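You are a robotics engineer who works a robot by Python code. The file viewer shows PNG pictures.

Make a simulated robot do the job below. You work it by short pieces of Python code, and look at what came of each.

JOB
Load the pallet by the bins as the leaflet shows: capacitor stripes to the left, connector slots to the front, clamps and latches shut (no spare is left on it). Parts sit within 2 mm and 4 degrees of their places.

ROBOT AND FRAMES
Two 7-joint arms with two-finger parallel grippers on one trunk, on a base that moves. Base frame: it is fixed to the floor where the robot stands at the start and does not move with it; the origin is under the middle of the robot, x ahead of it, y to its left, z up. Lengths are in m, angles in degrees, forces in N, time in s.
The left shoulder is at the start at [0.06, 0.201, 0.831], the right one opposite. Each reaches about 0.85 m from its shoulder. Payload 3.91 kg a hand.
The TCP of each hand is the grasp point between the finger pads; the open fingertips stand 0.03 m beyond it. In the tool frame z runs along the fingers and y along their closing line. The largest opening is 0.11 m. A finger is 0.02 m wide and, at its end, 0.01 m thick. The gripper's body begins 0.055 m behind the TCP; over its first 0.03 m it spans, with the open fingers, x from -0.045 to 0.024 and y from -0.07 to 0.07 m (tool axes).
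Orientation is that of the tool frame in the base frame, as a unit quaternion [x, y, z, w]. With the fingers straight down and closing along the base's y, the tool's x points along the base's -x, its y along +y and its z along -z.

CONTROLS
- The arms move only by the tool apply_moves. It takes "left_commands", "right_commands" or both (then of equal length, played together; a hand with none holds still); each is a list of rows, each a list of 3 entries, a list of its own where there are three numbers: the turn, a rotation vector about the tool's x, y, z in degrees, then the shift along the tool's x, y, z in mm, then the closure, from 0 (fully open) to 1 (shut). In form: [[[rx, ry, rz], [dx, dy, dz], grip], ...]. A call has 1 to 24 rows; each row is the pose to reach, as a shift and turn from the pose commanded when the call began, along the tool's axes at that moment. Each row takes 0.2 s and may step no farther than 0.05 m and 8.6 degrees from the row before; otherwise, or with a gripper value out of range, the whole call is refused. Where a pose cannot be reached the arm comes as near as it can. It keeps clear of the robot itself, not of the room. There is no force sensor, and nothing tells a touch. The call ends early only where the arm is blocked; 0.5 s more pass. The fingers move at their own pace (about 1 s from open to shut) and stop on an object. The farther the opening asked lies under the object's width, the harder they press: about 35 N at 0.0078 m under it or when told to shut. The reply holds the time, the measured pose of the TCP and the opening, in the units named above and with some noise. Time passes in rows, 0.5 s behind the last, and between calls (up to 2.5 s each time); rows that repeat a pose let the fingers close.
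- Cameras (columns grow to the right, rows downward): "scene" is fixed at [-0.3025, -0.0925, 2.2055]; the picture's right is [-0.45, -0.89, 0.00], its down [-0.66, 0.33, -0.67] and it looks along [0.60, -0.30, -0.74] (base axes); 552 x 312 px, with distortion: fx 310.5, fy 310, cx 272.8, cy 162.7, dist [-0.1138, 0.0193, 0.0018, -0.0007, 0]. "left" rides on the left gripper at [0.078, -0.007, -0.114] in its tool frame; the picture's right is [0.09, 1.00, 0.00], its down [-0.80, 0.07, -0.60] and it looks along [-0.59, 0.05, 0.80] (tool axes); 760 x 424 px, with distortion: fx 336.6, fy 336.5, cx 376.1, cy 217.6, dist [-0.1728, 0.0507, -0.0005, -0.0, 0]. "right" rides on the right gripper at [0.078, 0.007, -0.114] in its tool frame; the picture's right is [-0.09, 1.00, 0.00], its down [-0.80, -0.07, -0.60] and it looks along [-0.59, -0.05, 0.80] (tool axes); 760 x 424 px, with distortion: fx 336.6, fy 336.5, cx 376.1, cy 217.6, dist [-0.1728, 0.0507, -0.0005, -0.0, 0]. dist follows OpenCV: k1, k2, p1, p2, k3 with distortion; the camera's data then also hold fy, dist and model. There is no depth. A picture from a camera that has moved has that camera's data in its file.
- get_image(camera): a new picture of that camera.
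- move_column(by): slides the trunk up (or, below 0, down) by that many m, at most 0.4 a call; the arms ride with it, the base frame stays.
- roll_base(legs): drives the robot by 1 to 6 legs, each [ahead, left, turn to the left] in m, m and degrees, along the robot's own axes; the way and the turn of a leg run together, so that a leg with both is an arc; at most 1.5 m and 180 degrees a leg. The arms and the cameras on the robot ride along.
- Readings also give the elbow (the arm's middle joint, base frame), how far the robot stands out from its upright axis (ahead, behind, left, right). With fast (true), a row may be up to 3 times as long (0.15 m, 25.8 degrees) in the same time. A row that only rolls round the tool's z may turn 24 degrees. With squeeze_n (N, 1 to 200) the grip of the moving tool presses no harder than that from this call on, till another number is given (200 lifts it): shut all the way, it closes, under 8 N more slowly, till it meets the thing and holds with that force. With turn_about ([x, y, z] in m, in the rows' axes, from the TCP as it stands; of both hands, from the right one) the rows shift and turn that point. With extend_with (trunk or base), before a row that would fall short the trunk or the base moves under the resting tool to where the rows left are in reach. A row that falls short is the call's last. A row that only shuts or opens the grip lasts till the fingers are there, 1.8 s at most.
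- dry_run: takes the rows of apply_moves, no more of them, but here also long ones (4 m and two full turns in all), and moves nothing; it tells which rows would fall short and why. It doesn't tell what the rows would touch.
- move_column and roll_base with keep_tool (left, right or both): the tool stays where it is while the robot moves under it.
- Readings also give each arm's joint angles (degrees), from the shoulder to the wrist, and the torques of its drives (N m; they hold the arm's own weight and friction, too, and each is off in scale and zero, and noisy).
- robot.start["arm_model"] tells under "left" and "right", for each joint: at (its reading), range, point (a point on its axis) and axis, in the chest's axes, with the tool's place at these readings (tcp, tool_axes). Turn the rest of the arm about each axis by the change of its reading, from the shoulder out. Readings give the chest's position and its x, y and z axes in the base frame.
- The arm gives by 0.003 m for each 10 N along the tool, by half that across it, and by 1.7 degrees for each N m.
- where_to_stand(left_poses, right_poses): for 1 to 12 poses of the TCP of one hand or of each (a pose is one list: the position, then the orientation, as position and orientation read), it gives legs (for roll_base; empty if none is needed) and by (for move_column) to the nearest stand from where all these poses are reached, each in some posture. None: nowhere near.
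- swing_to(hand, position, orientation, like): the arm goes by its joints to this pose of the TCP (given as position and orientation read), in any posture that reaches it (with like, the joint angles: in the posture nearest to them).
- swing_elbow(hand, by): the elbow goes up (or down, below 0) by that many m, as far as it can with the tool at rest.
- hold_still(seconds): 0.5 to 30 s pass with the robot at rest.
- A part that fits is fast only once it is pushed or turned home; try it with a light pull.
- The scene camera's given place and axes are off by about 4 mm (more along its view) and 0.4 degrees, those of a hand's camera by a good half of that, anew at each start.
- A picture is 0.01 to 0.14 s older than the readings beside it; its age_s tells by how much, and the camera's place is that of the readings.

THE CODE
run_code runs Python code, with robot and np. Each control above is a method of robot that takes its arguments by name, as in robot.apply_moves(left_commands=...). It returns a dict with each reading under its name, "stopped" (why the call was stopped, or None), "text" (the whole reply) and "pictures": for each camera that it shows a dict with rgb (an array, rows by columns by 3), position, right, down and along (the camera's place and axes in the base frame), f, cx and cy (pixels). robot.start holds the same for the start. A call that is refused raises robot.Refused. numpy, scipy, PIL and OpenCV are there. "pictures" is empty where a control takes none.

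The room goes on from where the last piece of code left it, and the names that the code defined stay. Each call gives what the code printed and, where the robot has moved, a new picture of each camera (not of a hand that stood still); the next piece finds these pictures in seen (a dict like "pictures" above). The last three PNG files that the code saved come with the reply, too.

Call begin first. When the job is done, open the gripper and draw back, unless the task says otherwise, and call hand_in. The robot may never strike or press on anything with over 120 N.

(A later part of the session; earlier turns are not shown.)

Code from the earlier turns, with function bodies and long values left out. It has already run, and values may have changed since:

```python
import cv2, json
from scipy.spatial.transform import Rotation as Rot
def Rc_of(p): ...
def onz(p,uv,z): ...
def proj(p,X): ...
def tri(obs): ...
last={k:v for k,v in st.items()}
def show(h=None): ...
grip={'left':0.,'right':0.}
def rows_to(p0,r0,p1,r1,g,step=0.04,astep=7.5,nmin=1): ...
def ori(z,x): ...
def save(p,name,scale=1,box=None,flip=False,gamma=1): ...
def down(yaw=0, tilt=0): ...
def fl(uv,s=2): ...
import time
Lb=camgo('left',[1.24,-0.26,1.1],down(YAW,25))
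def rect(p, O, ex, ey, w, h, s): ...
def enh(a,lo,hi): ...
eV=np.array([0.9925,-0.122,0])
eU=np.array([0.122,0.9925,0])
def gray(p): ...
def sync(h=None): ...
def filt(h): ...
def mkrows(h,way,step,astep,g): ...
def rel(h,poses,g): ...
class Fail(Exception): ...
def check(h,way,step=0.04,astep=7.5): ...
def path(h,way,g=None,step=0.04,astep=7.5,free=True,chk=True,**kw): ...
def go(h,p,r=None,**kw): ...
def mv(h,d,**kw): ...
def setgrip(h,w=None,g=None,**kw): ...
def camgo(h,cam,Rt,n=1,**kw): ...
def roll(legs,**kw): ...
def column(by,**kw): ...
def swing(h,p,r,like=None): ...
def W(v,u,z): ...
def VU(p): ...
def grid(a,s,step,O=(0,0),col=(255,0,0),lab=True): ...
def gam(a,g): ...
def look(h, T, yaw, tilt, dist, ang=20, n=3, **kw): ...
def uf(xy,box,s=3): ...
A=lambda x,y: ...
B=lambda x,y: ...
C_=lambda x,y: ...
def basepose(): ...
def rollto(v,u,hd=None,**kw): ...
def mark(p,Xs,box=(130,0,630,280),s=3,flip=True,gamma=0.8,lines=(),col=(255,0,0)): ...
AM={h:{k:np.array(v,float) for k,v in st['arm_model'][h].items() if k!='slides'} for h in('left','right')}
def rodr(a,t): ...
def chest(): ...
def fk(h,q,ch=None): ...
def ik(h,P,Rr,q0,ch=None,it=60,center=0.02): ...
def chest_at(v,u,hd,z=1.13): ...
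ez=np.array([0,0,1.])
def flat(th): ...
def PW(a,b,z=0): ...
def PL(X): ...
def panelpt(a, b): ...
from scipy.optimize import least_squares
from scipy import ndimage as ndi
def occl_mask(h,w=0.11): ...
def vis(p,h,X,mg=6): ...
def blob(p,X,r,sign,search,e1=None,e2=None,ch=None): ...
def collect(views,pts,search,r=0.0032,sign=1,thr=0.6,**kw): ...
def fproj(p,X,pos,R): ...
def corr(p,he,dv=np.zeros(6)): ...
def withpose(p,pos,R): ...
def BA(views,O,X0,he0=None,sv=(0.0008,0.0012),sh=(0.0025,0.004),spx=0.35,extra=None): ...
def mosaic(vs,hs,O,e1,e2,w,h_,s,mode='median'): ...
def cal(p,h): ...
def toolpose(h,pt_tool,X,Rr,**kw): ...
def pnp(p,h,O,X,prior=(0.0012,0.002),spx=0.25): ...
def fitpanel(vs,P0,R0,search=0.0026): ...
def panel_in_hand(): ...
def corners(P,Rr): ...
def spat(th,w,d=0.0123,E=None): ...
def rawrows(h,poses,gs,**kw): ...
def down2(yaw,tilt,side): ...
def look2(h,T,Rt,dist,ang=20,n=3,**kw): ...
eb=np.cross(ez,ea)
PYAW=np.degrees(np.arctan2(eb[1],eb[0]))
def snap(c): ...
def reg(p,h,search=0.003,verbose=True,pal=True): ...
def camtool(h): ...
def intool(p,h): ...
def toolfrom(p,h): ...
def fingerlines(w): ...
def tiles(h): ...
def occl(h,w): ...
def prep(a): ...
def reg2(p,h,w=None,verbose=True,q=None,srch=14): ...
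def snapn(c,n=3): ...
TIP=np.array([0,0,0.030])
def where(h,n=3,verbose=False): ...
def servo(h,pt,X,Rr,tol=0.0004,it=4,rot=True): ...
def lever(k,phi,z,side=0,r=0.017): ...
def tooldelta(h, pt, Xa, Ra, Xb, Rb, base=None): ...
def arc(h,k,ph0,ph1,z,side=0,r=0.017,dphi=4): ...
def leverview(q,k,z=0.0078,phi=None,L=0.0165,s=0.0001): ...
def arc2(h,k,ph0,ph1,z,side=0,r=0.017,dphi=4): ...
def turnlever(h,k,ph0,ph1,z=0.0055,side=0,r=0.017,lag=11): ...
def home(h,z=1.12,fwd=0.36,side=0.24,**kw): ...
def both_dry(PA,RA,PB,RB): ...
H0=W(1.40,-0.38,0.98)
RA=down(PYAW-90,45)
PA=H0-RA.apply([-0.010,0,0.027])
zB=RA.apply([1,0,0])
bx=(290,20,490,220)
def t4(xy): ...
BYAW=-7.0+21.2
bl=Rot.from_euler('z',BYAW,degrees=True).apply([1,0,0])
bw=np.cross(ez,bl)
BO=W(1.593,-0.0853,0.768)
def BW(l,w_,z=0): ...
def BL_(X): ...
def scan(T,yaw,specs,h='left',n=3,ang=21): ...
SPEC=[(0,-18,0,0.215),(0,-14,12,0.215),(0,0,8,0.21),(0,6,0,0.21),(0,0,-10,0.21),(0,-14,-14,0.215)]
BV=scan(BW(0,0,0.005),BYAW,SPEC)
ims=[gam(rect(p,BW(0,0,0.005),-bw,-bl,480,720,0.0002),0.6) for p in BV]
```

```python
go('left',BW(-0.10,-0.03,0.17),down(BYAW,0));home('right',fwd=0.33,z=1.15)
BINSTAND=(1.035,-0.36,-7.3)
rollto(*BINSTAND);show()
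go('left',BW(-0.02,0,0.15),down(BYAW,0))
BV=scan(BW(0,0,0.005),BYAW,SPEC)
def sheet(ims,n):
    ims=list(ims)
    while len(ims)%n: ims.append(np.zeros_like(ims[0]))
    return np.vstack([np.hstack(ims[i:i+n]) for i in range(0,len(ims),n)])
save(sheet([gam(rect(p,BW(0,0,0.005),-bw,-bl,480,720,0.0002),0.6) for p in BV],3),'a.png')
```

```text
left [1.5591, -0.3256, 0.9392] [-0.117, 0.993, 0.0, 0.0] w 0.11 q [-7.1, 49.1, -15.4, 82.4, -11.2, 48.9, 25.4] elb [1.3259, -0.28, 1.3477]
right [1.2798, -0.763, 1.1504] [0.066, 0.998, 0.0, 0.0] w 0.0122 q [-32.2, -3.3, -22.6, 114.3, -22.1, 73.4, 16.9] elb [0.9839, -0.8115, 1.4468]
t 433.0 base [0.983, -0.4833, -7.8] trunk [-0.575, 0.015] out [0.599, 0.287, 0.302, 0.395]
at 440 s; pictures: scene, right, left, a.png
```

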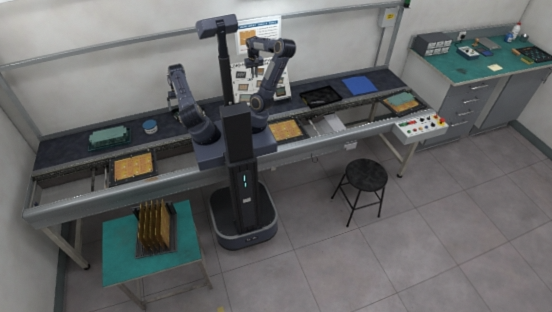

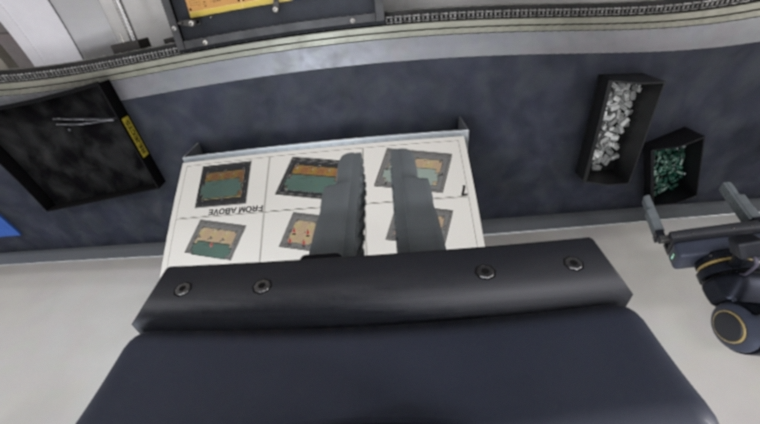

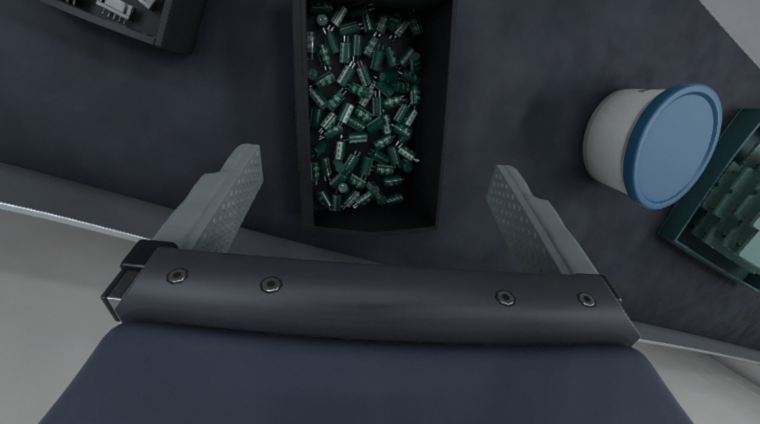

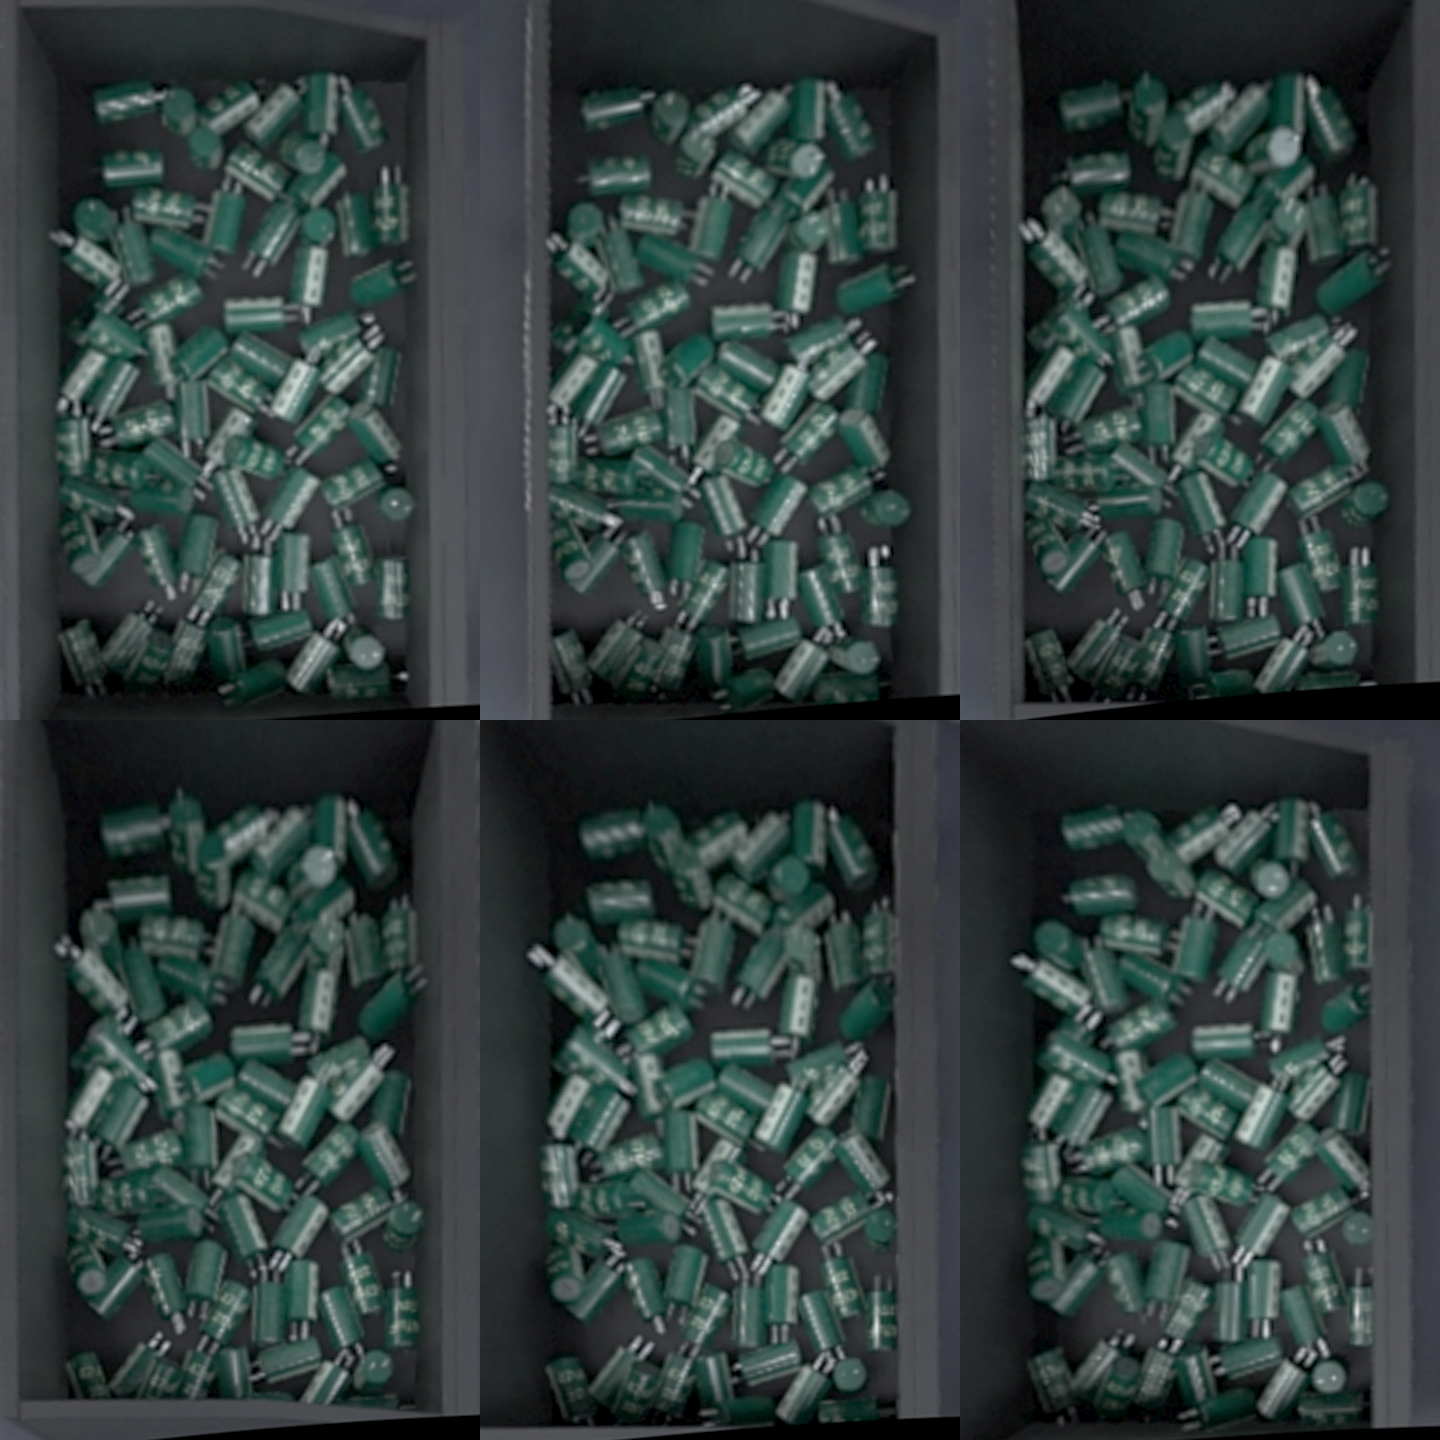

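```python
from scipy.sparse import lil_matrix
def subpk(c):
    iy,ix=np.unravel_index(c.argmax(),c.shape)
    if iy in(0,c.shape[0]-1) or ix in(0,c.shape[1]-1): return None
    return np.array([ix+.5*(c[iy,ix-1]-c[iy,ix+1])/(c[iy,ix-1]-2*c[iy,ix]+c[iy,ix+1]),iy+.5*(c[iy-1,ix]-c[iy+1,ix])/(c[iy-1,ix]-2*c[iy,ix]+c[iy+1,ix])])
def refine(vs,O_,e1,e2,w,h_,s=0.00025,S=30,hp=12,thr=0.8,fixed=()):
    I=[gam(rect(p,O_,e1,e2,w+2*(S+hp),h_+2*(S+hp),s),0.6).astype(np.float32) for p in vs];pad=S+hp
    X3=lambda x,y:O_+(x-pad-(w-1)/2)*s*e1+(y-pad-(h_-1)/2)*s*e2
    mk=np.zeros(I[0].shape[:2],np.uint8);mk[pad:-pad,pad:-pad]=255
    F=cv2.goodFeaturesToTrack(cv2.GaussianBlur(I[0][...,1],(0,0),1.5),150,0.02,12,mask=mk,blockSize=9)[:,0].astype(int)
    tracks=[]
    for x,y in F:
        t=[(0,proj(vs[0],X3(x,y))[0])]
        for i in range(1,len(vs)):
            c=cv2.matchTemplate(I[i][y-pad:y+pad+1,x-pad:x+pad+1],I[0][y-hp:y+hp+1,x-hp:x+hp+1],cv2.TM_CCOEFF_NORMED);f=subpk(c)
            if c.max()>thr and f is not None: t.append((i,proj(vs[i],X3(x+f[0]-S,y+f[1]-S))[0]))
        if len(t)>=3:
            X,e=tri([(vs[i],uv) for i,uv in t])
            if np.abs(e).max()<4: tracks.append((X,t))
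    nv=len(vs);X0=np.array([t[0] for t in tracks]);by=[([k for k,(X,t) in enumerate(tracks) for j,uv in t if j==i],np.array([uv for X,t in tracks for j,uv in t if j==i]).reshape(-1,2)) for i in range(nv)]
    pr=np.tile(np.repeat([0.8,1.2],3),nv).astype(float)
    for i in fixed: pr[6*i:6*i+6]=0.02
    def res(x):
        dv=x[:6*nv].reshape(-1,6)*1e-3;X=X0+x[6*nv:].reshape(-1,3)*1e-3;r=[]
        for i,p in enumerate(vs):
            e=((fproj(p,X[by[i][0]],*corr(p,np.zeros(6),dv[i]))-by[i][1])/0.35).ravel();r.append(np.sign(e)*np.sqrt(2*np.log1p(e*e/2)))
        return np.concatenate(r+[x[:6*nv]/pr])
    n=sum(2*len(b[0]) for b in by);sp=lil_matrix((n+6*nv,6*nv+X0.size));r0=0
    for i in range(nv):
        for k in by[i][0]: sp[r0:r0+2,6*i:6*i+6]=1;sp[r0:r0+2,6*nv+3*k:6*nv+3*k+3]=1;r0+=2
    for j in range(6*nv): sp[n+j,j]=1
    s_=least_squares(res,np.zeros(6*nv+X0.size),jac_sparsity=sp,max_nfev=40);dv=s_.x[:6*nv].reshape(-1,6)
    print('refine tracks',len(tracks),'rms',round(np.sqrt(np.mean(s_.fun[:n]**2))*.35,2),'max shift',np.abs(dv[:,:3]).max().round(1))
    return [withpose(p,*corr(p,np.zeros(6),dv[i]*1e-3)) for i,p in enumerate(vs)]
def sweep(vs,O_,e1,e2,w,h_,s,zs,sig=2.5):
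    C=[];M=[]
    gs=[{**p,'rgbf':(255*(p['rgbf']/np.median(p['rgbf'][20:140,250:500])/8).clip(0,1)**0.55).astype(np.float32)} for p in vs]
    for z in zs:
        A=np.array([rect(p,O_+z*ez,e1,e2,w,h_,s) for p in gs],np.float32);md=np.median(A,0)
        d=np.sort(np.abs(A-md).sum(3),0)[:max(2,len(vs)-1)].mean(0);C.append(cv2.GaussianBlur(np.minimum(d,60),(0,0),sig));M.append(md)
    C=np.array(C);k=C.argmin(0);yy,xx=np.mgrid[:h_,:w]
    return ndi.median_filter(np.array(zs)[k],7),np.array(M)[k,yy,xx].astype(np.uint8)
t0=time.time();BV=refine(BV,BW(0,0,0.005),-bw,-bl,260,480)
HMAP,ORTHO=sweep(BV,BO,-bw,-bl,400,680,0.0002,np.arange(-0.003,0.022,0.0007),sig=4);print(time.time()-t0)
def hshow(H,Or,s,zmax=0.02,sc=2):
    c=cv2.applyColorMap(np.clip((H+0.002)/(zmax+0.002)*255,0,255).astype(np.uint8),cv2.COLORMAP_TURBO)[...,::-1]
    c=(c*(0.35+0.65*np.clip(Or[...,1:2]/150.,0,1))).astype(np.uint8)
    f=lambda a:grid(cv2.resize(a,None,fx=sc,fy=sc,interpolation=cv2.INTER_CUBIC),s/sc,0.01)
    return np.hstack([f(Or),f(c)])
save(hshow(HMAP,ORTHO,0.0002),'a.png')
```

```text
refine tracks 117 rms 0.21 max shift 1.4
16.75907254219055
at 440 s; pictures: a.png
```

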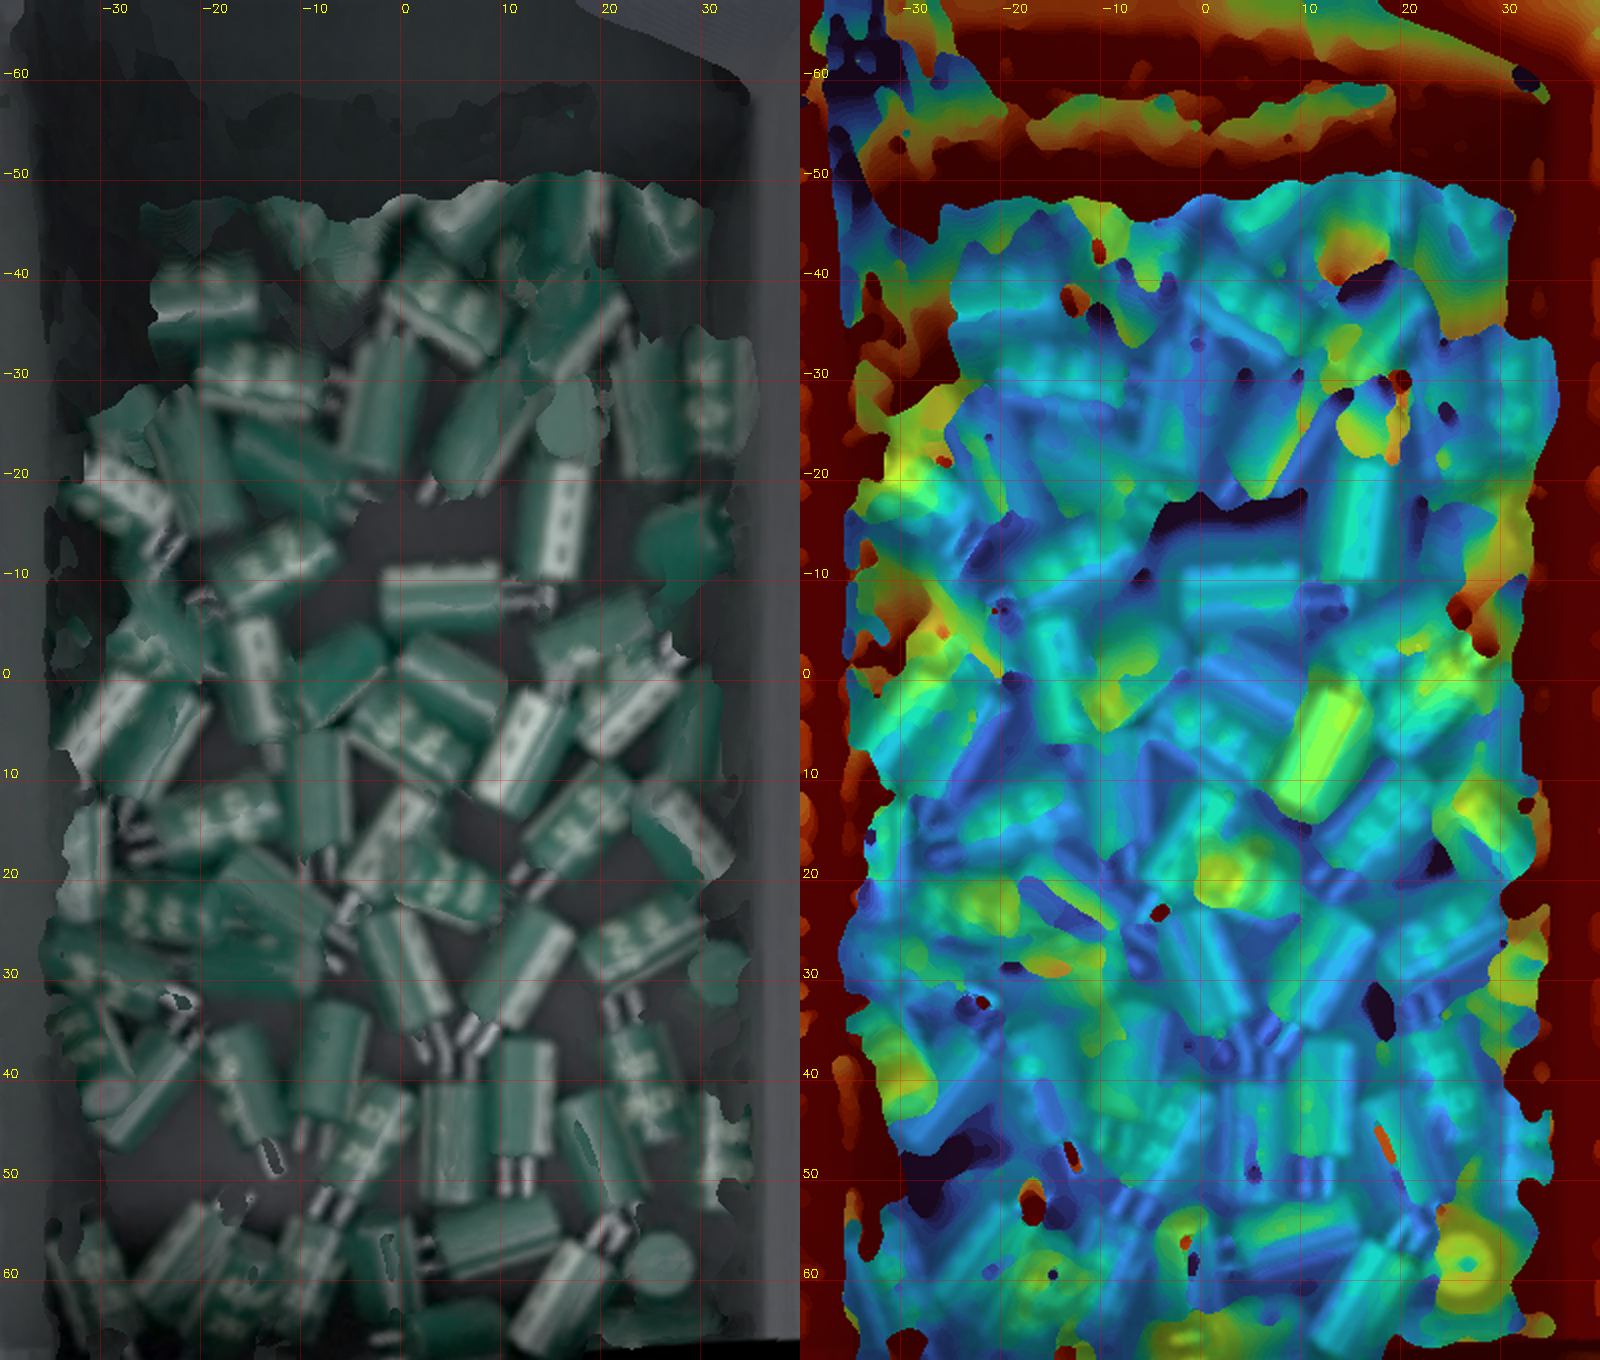

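```python
class Bin:
    def __init__(s,O,yaw,lx,ly,top):
        s.O=np.array(O);s.yaw=yaw;s.l=Rot.from_euler('z',yaw,degrees=True).apply([1,0,0]);s.e1=-np.cross(ez,s.l);s.e2=-s.l;s.lx=lx;s.ly=ly;s.top=top
    def w(s,x,y,z=0): return s.O+1e-3*(x*s.e1+y*s.e2+z*ez)
    def c(s,X): d=(np.array(X)-s.O)*1e3;return np.stack([d@s.e1,d@s.e2,d@ez],-1)
CB=Bin(BO,BYAW,(-36,35),(-56,68),42)
def capmap(vs,B=CB,s=0.00025,w=320,h_=560):
    H,Or=sweep(vs,B.O,B.e1,B.e2,w,h_,s,np.arange(0.001,0.0155,0.0007),sig=3.2)
    o=Or.astype(np.float32);green=(o[...,1]-o[...,0]>9)&(o[...,1]>62);bright=o[...,1]>100
    m=ndi.binary_closing(green|bright,iterations=1);body=ndi.binary_opening(ndi.binary_fill_holes(m)&ndi.binary_closing(m,iterations=2),np.hypot(*np.mgrid[-7:8,-7:8])<=7)
    Hs=cv2.GaussianBlur(H.astype(np.float32),(0,0),2)*1e3;dist=ndi.distance_transform_edt(body)*s*1e3
    Z=np.where(body,np.clip(Hs,5.8,16)-3.15+np.sqrt(np.clip(3.15**2-(3.15-np.minimum(dist,3.15))**2,0,None)),np.where(m&(o[...,1]>80),np.clip(Hs,3.3,12),-0.5))
    B.Z=Z;B.s=s*1e3;B.Or=Or;B.H=H;return Z,Or
def finger_pts(w,fine=1.0):
    P=[];ys=np.arange(0,10.1,fine)
    for sg in(1,-1):
        for y in ys:
            P+=[(x,sg*(w/2+y),30) for x in np.arange(-10,10.1,fine)]+[(x,sg*(w/2+y),z) for x in(-10,10) for z in np.arange(10,30,fine)]
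    return np.array(P,float)
def gripper_pts(w):
    P=[(x,sg*(w/2+y),z) for sg in(1,-1) for x in(-10,0,10) for z in np.arange(-55,30.1,4.25) for y in(0,5,10 if z>3 else 14)]
    P+=[(x,y,z) for x in(-24,0,24) for y in np.arange(-54,55,6) for z in(-55,-75,-100)]+[(-45,y,z) for y in(-18,0,18) for z in(-55,-75,-95)]
    P+=[(x,y,z) for x in(72,90,108) for y in(-25,0,25) for z in(-104,-120,-145)]+[(42*np.cos(t),42*np.sin(t),z) for t in np.arange(0,6.28,.5) for z in(-130,-170,-205,-240)]
    return np.array(P,float)
def wallclear(B,Pc):
    x,y,z=Pc.T;dx=np.maximum(B.lx[0]-x,x-B.lx[1]);dy=np.maximum(B.ly[0]-y,y-B.ly[1]);d=np.maximum(dx,dy)   # <0 inside
    hd=np.where(d<0,-d,np.where(d>7,d-7,0));return np.hypot(hd,np.maximum(z-B.top,0)).min()
def envclear(Pw):
    v=Pw@eV;u=Pw@eU;z=Pw[:,2];c=[(1.70+0.0106*u-v).min(),np.hypot(np.maximum(np.hypot(v-1.51,u-0.124)-0.05,0),np.maximum(z-0.825,0)).min()]
    lf=np.hypot(np.hypot(np.maximum(u+0.475,0),np.maximum(1.45-v,0)),np.maximum(z-(0.84+np.clip(v-1.46,0,0.15)*1.75),0));c.append(lf.min())
    return min(c)*1e3
def capgrasp(B,top,lead,s,tau,side,flip,depth=2.0):
    top=np.array(top,float);lead=np.array(lead,float);c=(top+lead)/2;ax=(B.w(*top)-B.w(*lead));ax/=np.linalg.norm(ax)
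    y=np.cross(ez,ax);y/=np.linalg.norm(y);y=Rot.from_rotvec(ax*np.radians(side)).apply(y);dn=np.cross(y,ax);dn*=-np.sign(dn[2])
    t=np.radians(tau);z=dn*np.cos(t)-ax*np.sin(t);kx=ax*np.cos(t)+dn*np.sin(t)      # tau>0: the body leans over the top end
    if tau<0: kx=-kx
    x=kx*(1 if flip else -1);Rr=ori(z,x);K=B.w(*c)+1e-3*(s*ax+depth*dn)
    return K-0.010*kx-0.030*z,Rr
def score(B,P,Rr,w,tgt=None,FPt=None):
    Pc=B.c(P+Rr.apply(FPt)*1e-3);Z=B.Z if tgt is None else tgt;hh,ww=Z.shape
    zi=ndi.map_coordinates(Z,[Pc[:,1]/B.s+(hh-1)/2,Pc[:,0]/B.s+(ww-1)/2],order=1,mode='nearest');pen=np.maximum(zi-Pc[:,2],0)
    return pen.sum(),np.sort(pen)[-4]
def without(B,top,lead,r=3.7):
    hh,ww=B.Z.shape;yy,xx=np.mgrid[:hh,:ww];X=(xx-(ww-1)/2)*B.s;Y=(yy-(hh-1)/2)*B.s;a=np.array(top[:2],float);b=np.array(lead[:2],float);d=(b-a);L=np.linalg.norm(d);d/=L
    t=(X-a[0])*d[0]+(Y-a[1])*d[1];n=-(X-a[0])*d[1]+(Y-a[1])*d[0];return np.where((t>-.7)&(t<L+.7)&(np.abs(n)<r),-0.5,B.Z)
def search(B,top,lead,w=8.0,best=1,taus=(-45,-35,-20,1,20,35,45),sides=(-20,-10,0,10,20),ss=(-3,-1.5,0,1.5,3)):
    Z=without(B,top,lead);F=finger_pts(w);G=gripper_pts(w);out=[]
    for tau in taus:
        for side in sides:
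            for s in ss:
                P,Rr=capgrasp(B,top,lead,s,tau,side,0);sc,mx=score(B,P,Rr,w,Z,F);low=B.c(P+Rr.apply(F)*1e-3)[:,2].min()
                if low<0.0: continue
                for flip in(0,1):
                    P,Rr=capgrasp(B,top,lead,s,tau,side,flip);Pw=P+Rr.apply(G)*1e-3;wc=wallclear(B,B.c(Pw));ec=envclear(Pw)
                    if wc>2 and ec>8: out.append((round(sc+0.1*abs(side)+0.5*abs(s),1),round(mx,1),s,tau,side,flip,round(wc),round(ec),round(np.degrees(np.arctan2(*(-Rr.apply([1,0,0]))[[1,0]])))))
    return sorted(out)[:best]
Z,Or=capmap(BV);save(hshow(Z*1e-3,Or,0.00025,0.016,2),'a.png')
f=2.65
TG=dict(T1=((9.8,12.2,7.3),(15.5,2.5,7.3)),T2=((-1.6,-8.2,f),(9.8,-8.4,f)),T3=((15.5,-21.5,f),(14.9,-10.2,f)),T4=((-1.5,23.5,f),(3,34,f)),T5=((15,23.7,f),(9,33.3,f)),T6=((20.5,10.5,f),(14,18,f)),T7=((-7.5,-14,f),(-17.5,-8.5,f)),T8=((0,17.5,8),(9,22,3.5)),T9=((-8.5,5.5,f),(-8.3,16.7,f)),T11=((-12.5,12.7,f),(-23.3,15.8,f)))
for k,(a,b) in TG.items(): print(k,[tuple(float(x) for x in o) for o in search(CB,a,b,best=2)])
```

```text
T1 [(6.2, 0.5, 1.5, 45.0, 0.0, 0.0, 4.0, 94.0, 164.0), (6.2, 0.5, 1.5, 45.0, 0.0, 1.0, 4.0, 94.0, -16.0)]
T2 [(410.7, 5.2, 3.0, 35.0, 0.0, 0.0, 6.0, 56.0, 105.0), (410.7, 5.2, 3.0, 35.0, 0.0, 1.0, 6.0, 15.0, -75.0)]
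T3 [(259.7, 5.4, 1.5, -45.0, 0.0, 1.0, 2.0, 67.0, 11.0), (264.3, 6.9, 0.0, -45.0, 0.0, 1.0, 2.0, 68.0, 11.0)]
T4 [(442.4, 4.7, 0.0, -35.0, 0.0, 0.0, 5.0, 101.0, -143.0), (442.4, 4.7, 0.0, -35.0, 0.0, 1.0, 5.0, 109.0, 37.0)]
T5 [(384.2, 5.4, -3.0, -35.0, 0.0, 0.0, 3.0, 107.0, 162.0), (384.2, 5.4, -3.0, -35.0, 0.0, 1.0, 3.0, 113.0, -18.0)]
T6 [(1809.4, 8.4, 1.5, 1.0, 0.0, 0.0, 3.0, 71.0, -27.0), (1837.9, 8.4, 0.0, 1.0, 0.0, 0.0, 4.0, 72.0, -27.0)]
T7 [(569.5, 5.7, 1.5, -20.0, 0.0, 0.0, 3.0, 33.0, 133.0), (569.5, 5.7, 1.5, -20.0, 0.0, 1.0, 3.0, 51.0, -47.0)]
T8 [(23.0, 1.1, 3.0, 45.0, 0.0, 0.0, 11.0, 64.0, 78.0), (23.0, 1.1, 3.0, 45.0, 0.0, 1.0, 11.0, 58.0, -102.0)]
T9 [(394.7, 5.1, 3.0, -45.0, 0.0, 0.0, 9.0, 98.0, -165.0), (394.7, 5.1, 3.0, -45.0, 0.0, 1.0, 9.0, 98.0, 15.0)]
T11 [(888.5, 6.2, 3.0, -20.0, 0.0, 0.0, 2.0, 65.0, 120.0), (888.5, 6.2, 3.0, -20.0, 0.0, 1.0, 2.0, 44.0, -60.0)]
at 440 s; pictures: a.png
```

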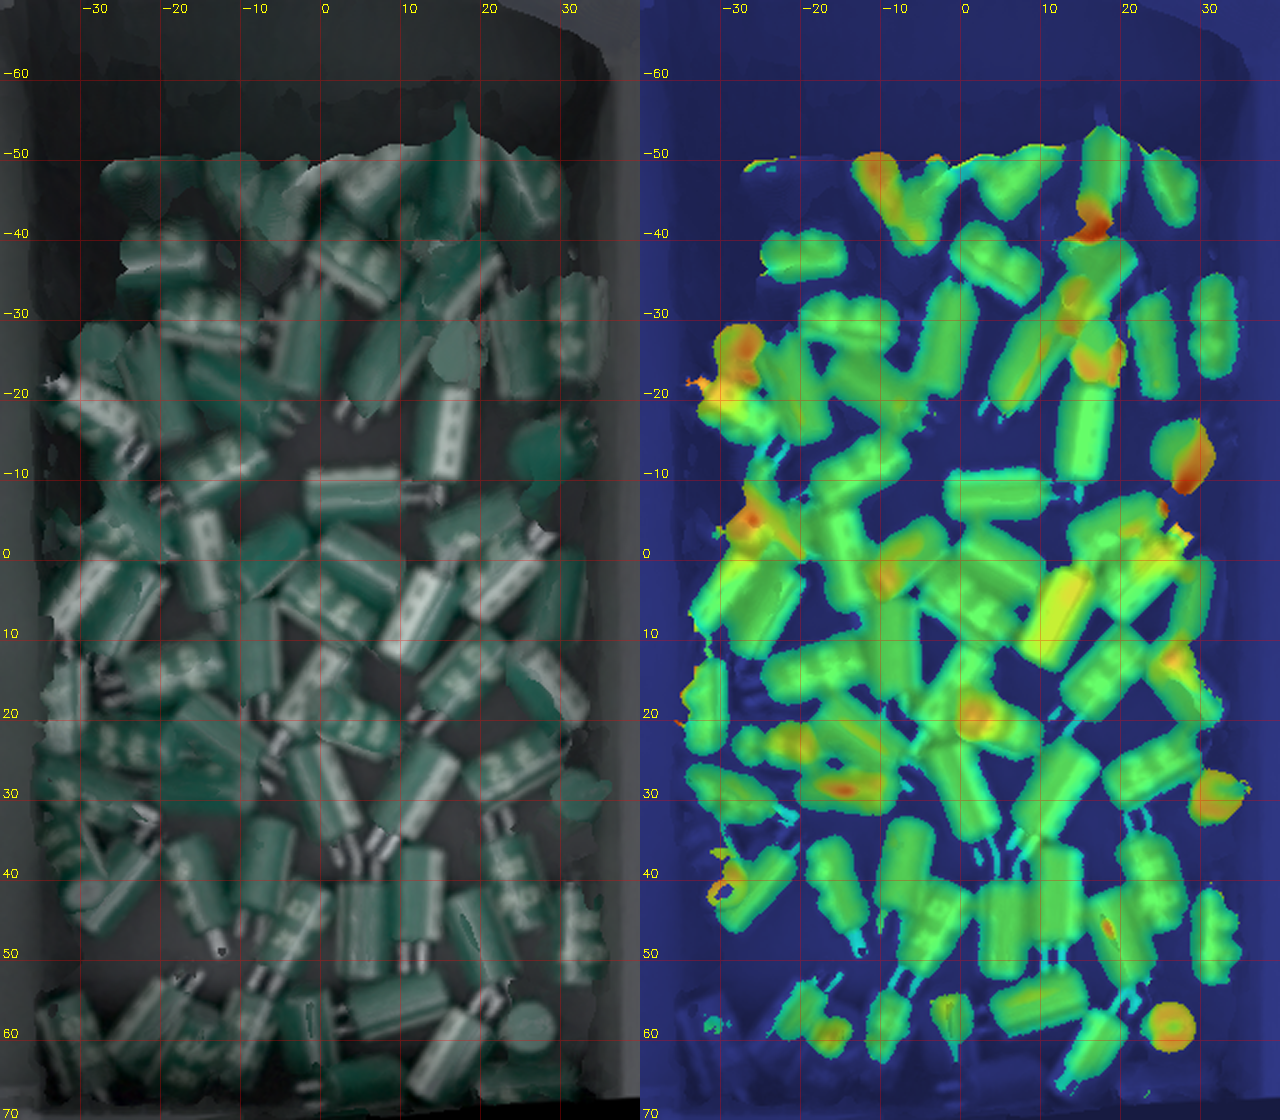

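```python
def sample(p,X,img=None):
    sh=X.shape[:-1];uv=fproj(p,X.reshape(-1,3),p['position'],Rc_of(p)).reshape(*sh,2).astype(np.float32)
    return cv2.remap(p['rgbf'] if img is None else img,uv[...,0],uv[...,1],cv2.INTER_CUBIC if img is None else cv2.INTER_LINEAR)
def reg3(p,h,B,verbose=True,excl=None,thr=0.75):
    hh,ww=B.H.shape;yy,xx=np.mgrid[:hh,:ww];Hs=cv2.GaussianBlur(np.clip(B.H,0.002,0.03).astype(np.float32),(0,0),4)
    X=B.O+1e-3*B.s*((xx-(ww-1)/2)[...,None]*B.e1+(yy-(hh-1)/2)[...,None]*B.e2)+Hs[...,None]*ez
    T=B.Or.astype(np.float32);hp=14;mk=np.zeros((hh,ww),np.uint8);mk[32:-32,32:-32]=255
    F=cv2.goodFeaturesToTrack(cv2.GaussianBlur(T[...,1],(0,0),1.5),200,0.03,12,mask=mk,blockSize=11)[:,0].astype(int)
    q=cal(p,h);ok=(~occl(h,p['w'])).astype(np.float32);q['nreg']=0
    for it in range(2):
        S=14 if it==0 else 5;pad=S+hp
        I=(255*(sample(q,X)/np.median(p['rgbf'][20:140,250:500])/8).clip(0,1)**0.55).astype(np.float32);V=sample(q,X,ok)>0.99;O=[];Xs={}
        for k,(x,y) in enumerate(F):
            if not V[y-hp-3:y+hp+4,x-hp-3:x+hp+4].all(): continue
            c=cv2.matchTemplate(I[y-pad:y+pad+1,x-pad:x+pad+1],T[y-hp:y+hp+1,x-hp:x+hp+1],cv2.TM_CCOEFF_NORMED);f=subpk(c)
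            if f is None or c.max()<thr: continue
            Xs[k]=X[y,x];O.append((0,k,proj(q,X[y,x]+1e-3*B.s*((f[0]-S)*B.e1+(f[1]-S)*B.e2))[0],c.max()))
        if len(O)<6: print('reg3: too few',len(O));return q
        q,x,e=pnp(p,h,O,Xs,spx=0.5,prior=(0.0012,0.002))
    if verbose: print('reg3',len(O),np.round(x,1),round(e,2))
    q['nreg']=len(O);return q
def postures(h,P,Rr,ch=None,n=14):
    out=[];rng=np.random.default_rng(1);lo,hi=AM[h]['range'].T
    seeds=[np.array(last[h+'_joint angles'])]+[np.array([0,50,0,80,a,b,c]) for a in(-120,0,120) for b in(-40,50) for c in(-120,0,120)]
    for s in seeds:
        q,e,pts=ik(h,P,Rr,s,ch)
        if e<0.001 and not any(np.abs(q-o[1]).max()<25 for o in out): out.append((round(float(np.minimum(q-lo,hi-q).min())),q))
    return sorted(out,key=lambda o:-o[0])
top,lead=TG['T1']
for flip in(0,1):
    P,Rr=capgrasp(CB,top,lead,1.0,45,0,flip)
    print(flip,Rr.apply([1,0,0]),[(m,np.round(q).tolist()) for m,q in postures('left',P,Rr)])
    print(check('left',[(P+[0,0,.1],Rr),(P,Rr)]))
```

```text
0 [ 0.6789 -0.1977  0.7071] [(42, [59.0, 76.0, 45.0, 106.0, 20.0, -35.0, 83.0]), (28, [-23.0, 90.0, -61.0, 106.0, -29.0, -59.0, -129.0]), (14, [-7.0, 71.0, -37.0, 106.0, 150.0, 46.0, 22.0]), (10, [65.0, 84.0, 55.0, 106.0, -154.0, 40.0, -114.0])]
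every row is in reach
1 [-0.6789  0.1977 -0.7071] [(46, [10.0, 64.0, -16.0, 106.0, -24.0, -38.0, -3.0]), (46, [34.0, 63.0, 13.0, 106.0, -6.0, -31.0, -42.0]), (14, [-21.0, 86.0, -57.0, 106.0, 150.0, 57.0, -133.0]), (12, [69.0, 90.0, 61.0, 106.0, -152.0, 43.0, 56.0])]
every row is in reach
at 440 s; pictures: scene
```

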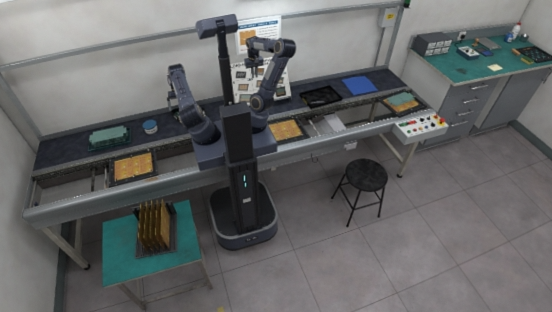

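```python
p=BV[5]
print('mat back',[np.round(VU(onz(p,uv,0.765))*1e3) for uv in[(20,172),(150,210),(470,259)]])
print('lip top',[[np.round(VU(onz(p,uv,z))*1e3) for z in(0.79,0.80)] for uv in[(20,207),(130,237)]])
go('left',W(1.5,-0.16,0.98),down(PYAW,0))
s1=cal(look('left',W(1.53,-0.2,0.77),PYAW,-8,0.33),'left');s2=cal(look('left',W(1.53,-0.2,0.77),PYAW-30,10,0.33),'left')
save(mark(s1,[],box=(150,0,650,250),gamma=.6),'a.png');save(mark(s2,[],box=(150,0,650,250),gamma=.6),'b.png')
```

```text
mat back [array([1686., -270.,  765.]), array([1688., -196.,  765.]), array([1663.,   43.,  765.])]
lip top [[array([1694., -254.,  790.]), array([1688., -248.,  800.])], [array([1696., -198.,  790.]), array([1690., -195.,  800.])]]
at 444 s; pictures: scene, left, a.png, b.png
```

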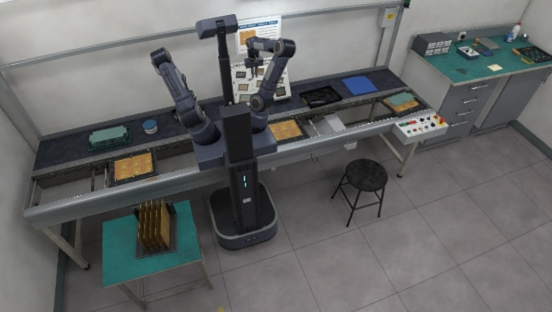

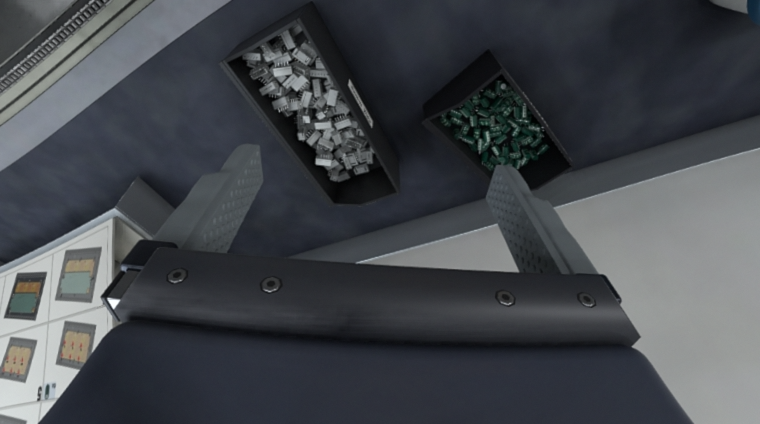

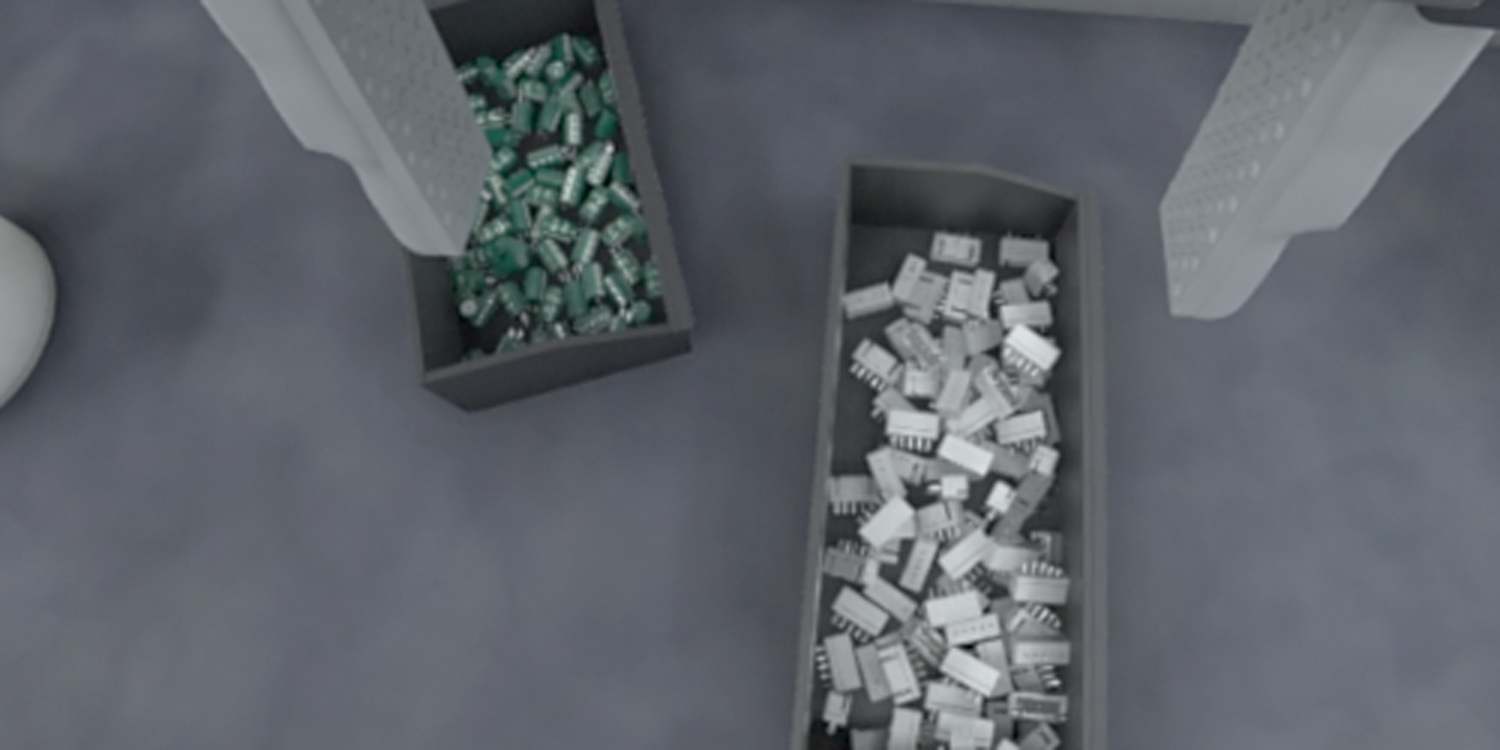

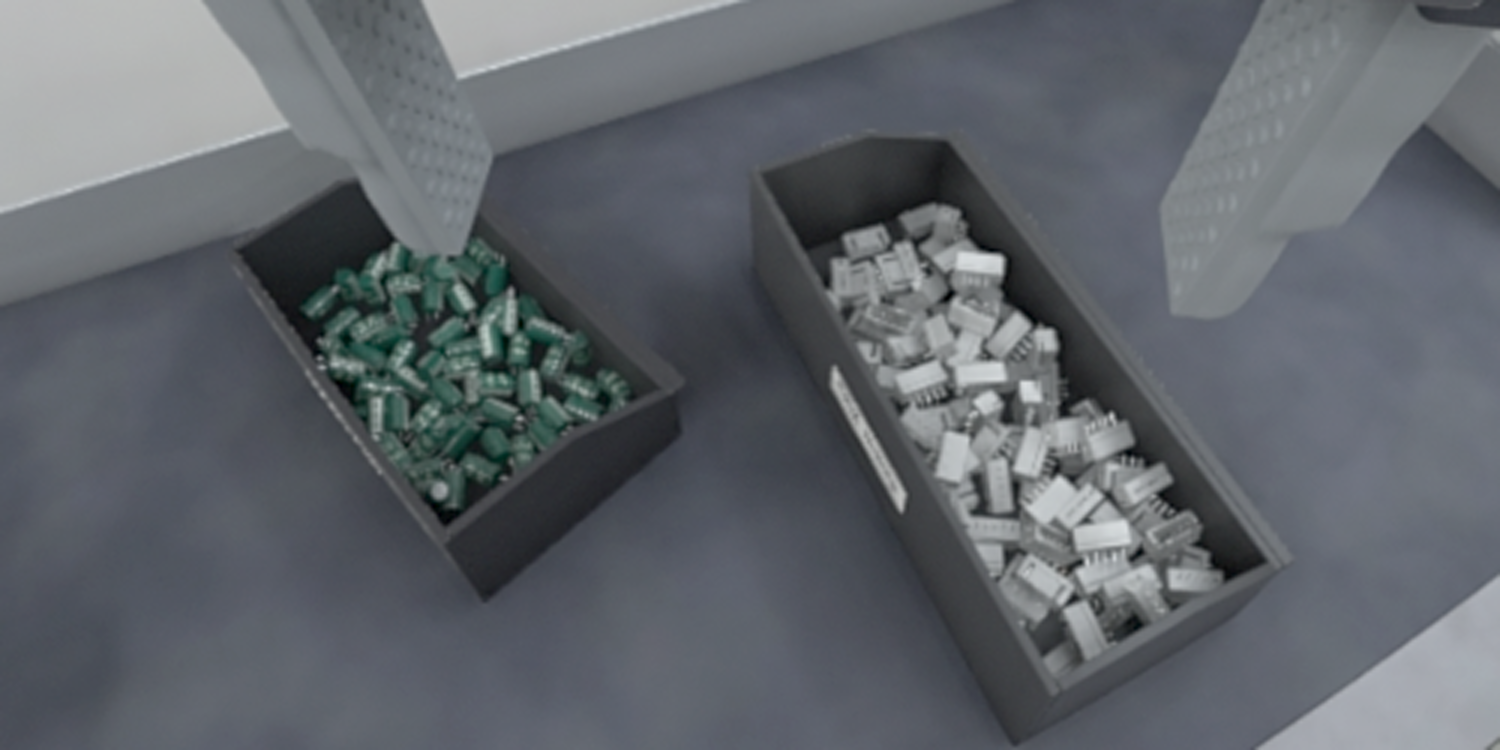

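```python
bx=(150,0,650,250)
for n,(a,b) in dict(cFLtop=((423,380),(447,541)),cFLbot=((471,409),(487,597)),cFRtop=((692,327),(684,383)),cFRbot=((690,349),(681,431)),kBLin=((853,165),(764,175)),kBRin=((1075,201),(947,143)),kpeak=((985,172),(872,140))).items():
    X,e=tri([(s1,uf(a,bx)),(s2,uf(b,bx))]);print(n,np.round(VU(X)*1e3,1),np.round(CB.c(X),1),e)
for n,uv,z in(('kFLtop',(1057,690),.81),('kFLbot',(1016,743),.765),('kFRtop',(1292,560),.794),('matfront',(1400,640),.765),('matback',(700,105),.765)): print(n,np.round(VU(onz(s2,uf(uv,bx),z))*1e3,1))
print('leafletfoot',VU(onz(s2,(138,178),0.765)))
```

```text
cFLtop [1513.2  -77.3  808.4] [-36.3  71.4  40.4] [[-0.4, -0.4], [0.6, 0.3]]
cFLbot [1513.2  -77.7  767.3] [-35.9  71.6  -0.7] [[-0.2, -0.3], [0.4, 0.2]]
cFRtop [1540.5 -150.3  793.7] [41.7 72.4 25.7] [[-0.1, -0.1], [0.1, 0.1]]
cFRbot [1539.7 -146.6  768.7] [37.9 71.8  0.7] [[-0.2, -0.2], [0.3, 0.1]]
kBLin [1586.5 -195.8  817.4] [100.7  46.   49.4] [[-0.5, -0.6], [0.6, 0.3]]
kBRin [1586.6 -264.9  801.4] [165.2  70.9  33.4] [[-0.3, -0.3], [0.3, 0.1]]
kpeak [1588.4 -235.3  814.3] [138.2  58.5  46.3] [[-0.5, -0.6], [0.6, 0.3]]
kFLtop [1418.8 -195.9  810. ]
kFLbot [1418.  -193.2  765. ]
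kFRtop [1418.2 -276.   794. ]
matfront [1387.3 -306.   765. ]
matback [1676.1 -204.7  765. ]
leafletfoot [ 1.4764 -0.4864  0.765 ]
at 444 s; pictures: none, as the robot has not moved
```

```python
CB.lx=(-34,35);CB.ly=(-56,69)
KB=Bin(W(1.503,-0.2305,0.768),-7.0,(-34,34),(-83,82),49)
SHELF=0.766
def roomclear(Pw,skip=()):
    v=Pw@eV;u=Pw@eU;z=Pw[:,2];c={}
    c['wall']=np.minimum(1.715-v,np.hypot(np.maximum(1.675-v,0),np.maximum(z-0.815,0))).min()
    c['jar']=np.hypot(np.maximum(np.hypot(v-1.51,u-0.124)-0.05,0),np.maximum(z-0.825,0)).min()
    c['leaflet']=np.sqrt(np.maximum(u+0.48,0)**2+np.maximum(-0.915-u,0)**2+np.maximum(1.455-v,0)**2+np.maximum((z-(0.835+np.clip(v-1.46,0,0.15)*1.75))*0.5,0)**2).min()
    c['table']=(z-SHELF).min()
    for n,B in(('CB',CB),('KB',KB)): c[n]=wallclear(B,B.c(Pw))*1e-3
    return {k:v*1e3 for k,v in c.items() if k not in skip}
def pathclear(h,way,skip=(),w=None):
    G=gripper_pts((0.11*(1-grip[h]) if w is None else w)*1e3)*1e-3;best={}
    for P,Rr in mkrows(h,way,0.01,4,0):
        for k,v in roomclear(P+Rr.apply(G),skip).items(): best[k]=min(best.get(k,1e9),v)
    return best
def spath(h,way,mg=2.0,skip=(),**kw):
    way=[(np.array(p),r) for p,r in way];c=pathclear(h,way,skip);k=min(c,key=c.get)
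    if c[k]<mg: raise Fail(f'too near {k}: {c}')
    return path(h,way,**kw)
def envclear(Pw): return min(roomclear(Pw,skip=('CB','table','KB')).values())
go('left',W(1.47,-0.12,0.95),down(PYAW,0));setgrip('left',w=0.009)
PG,RG=capgrasp(CB,top,lead,1.0,45,0,0)
hi=(W(1.50,-0.10,0.93),RG)
print(pathclear('left',[hi,(PG+[0,0,0.06],RG),(PG,RG)]))
spath('left',[hi,(PG+[0,0,0.06],RG)]);spath('left',[(PG+[0,0,0.022],RG)],step=0.015);show('left')
q=reg3(snapn('left',4),'left',CB)
P,Rm=toolfrom(q,'left');print((P-PG)*1e3,(Rm*RG.inv()).as_rotvec(degrees=True))
def capline(B,top,lead): return [[B.w(*top),B.w(*lead)]]
save(mark(q,[CB.w(*top),CB.w(*lead)],box=(290,70,470,210),s=7,gamma=0.5,flip=False),'a.png')
```

```text
{'wall': np.float64(69.07347630334537), 'jar': np.float64(107.62156191464592), 'leaflet': np.float64(313.6981129404341), 'table': np.float64(7.299999999999973), 'CB': np.float64(3.190420295552613), 'KB': np.float64(48.273251862824715)}
left [1.5529, -0.2884, 0.823] [0.915, -0.132, 0.377, 0.056] w 0.0095 q [67.5, 84.5, 60.6, 107.8, 31.4, -42.7, 59.1] elb [1.2369, -0.0066, 1.0545]
t 455.3 base [0.9829, -0.4833, -7.8] trunk [-0.575, 0.015] out [0.57, 0.287, 0.575, 0.395]
reg3 50 [ 1.2  1.4  1.   0.4 -0.5 -0.5] 0.27
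[ 1.7868  1.0401 22.3654] [-0.106   0.246  -0.2284]
at 455 s; pictures: scene, left, a.png
```

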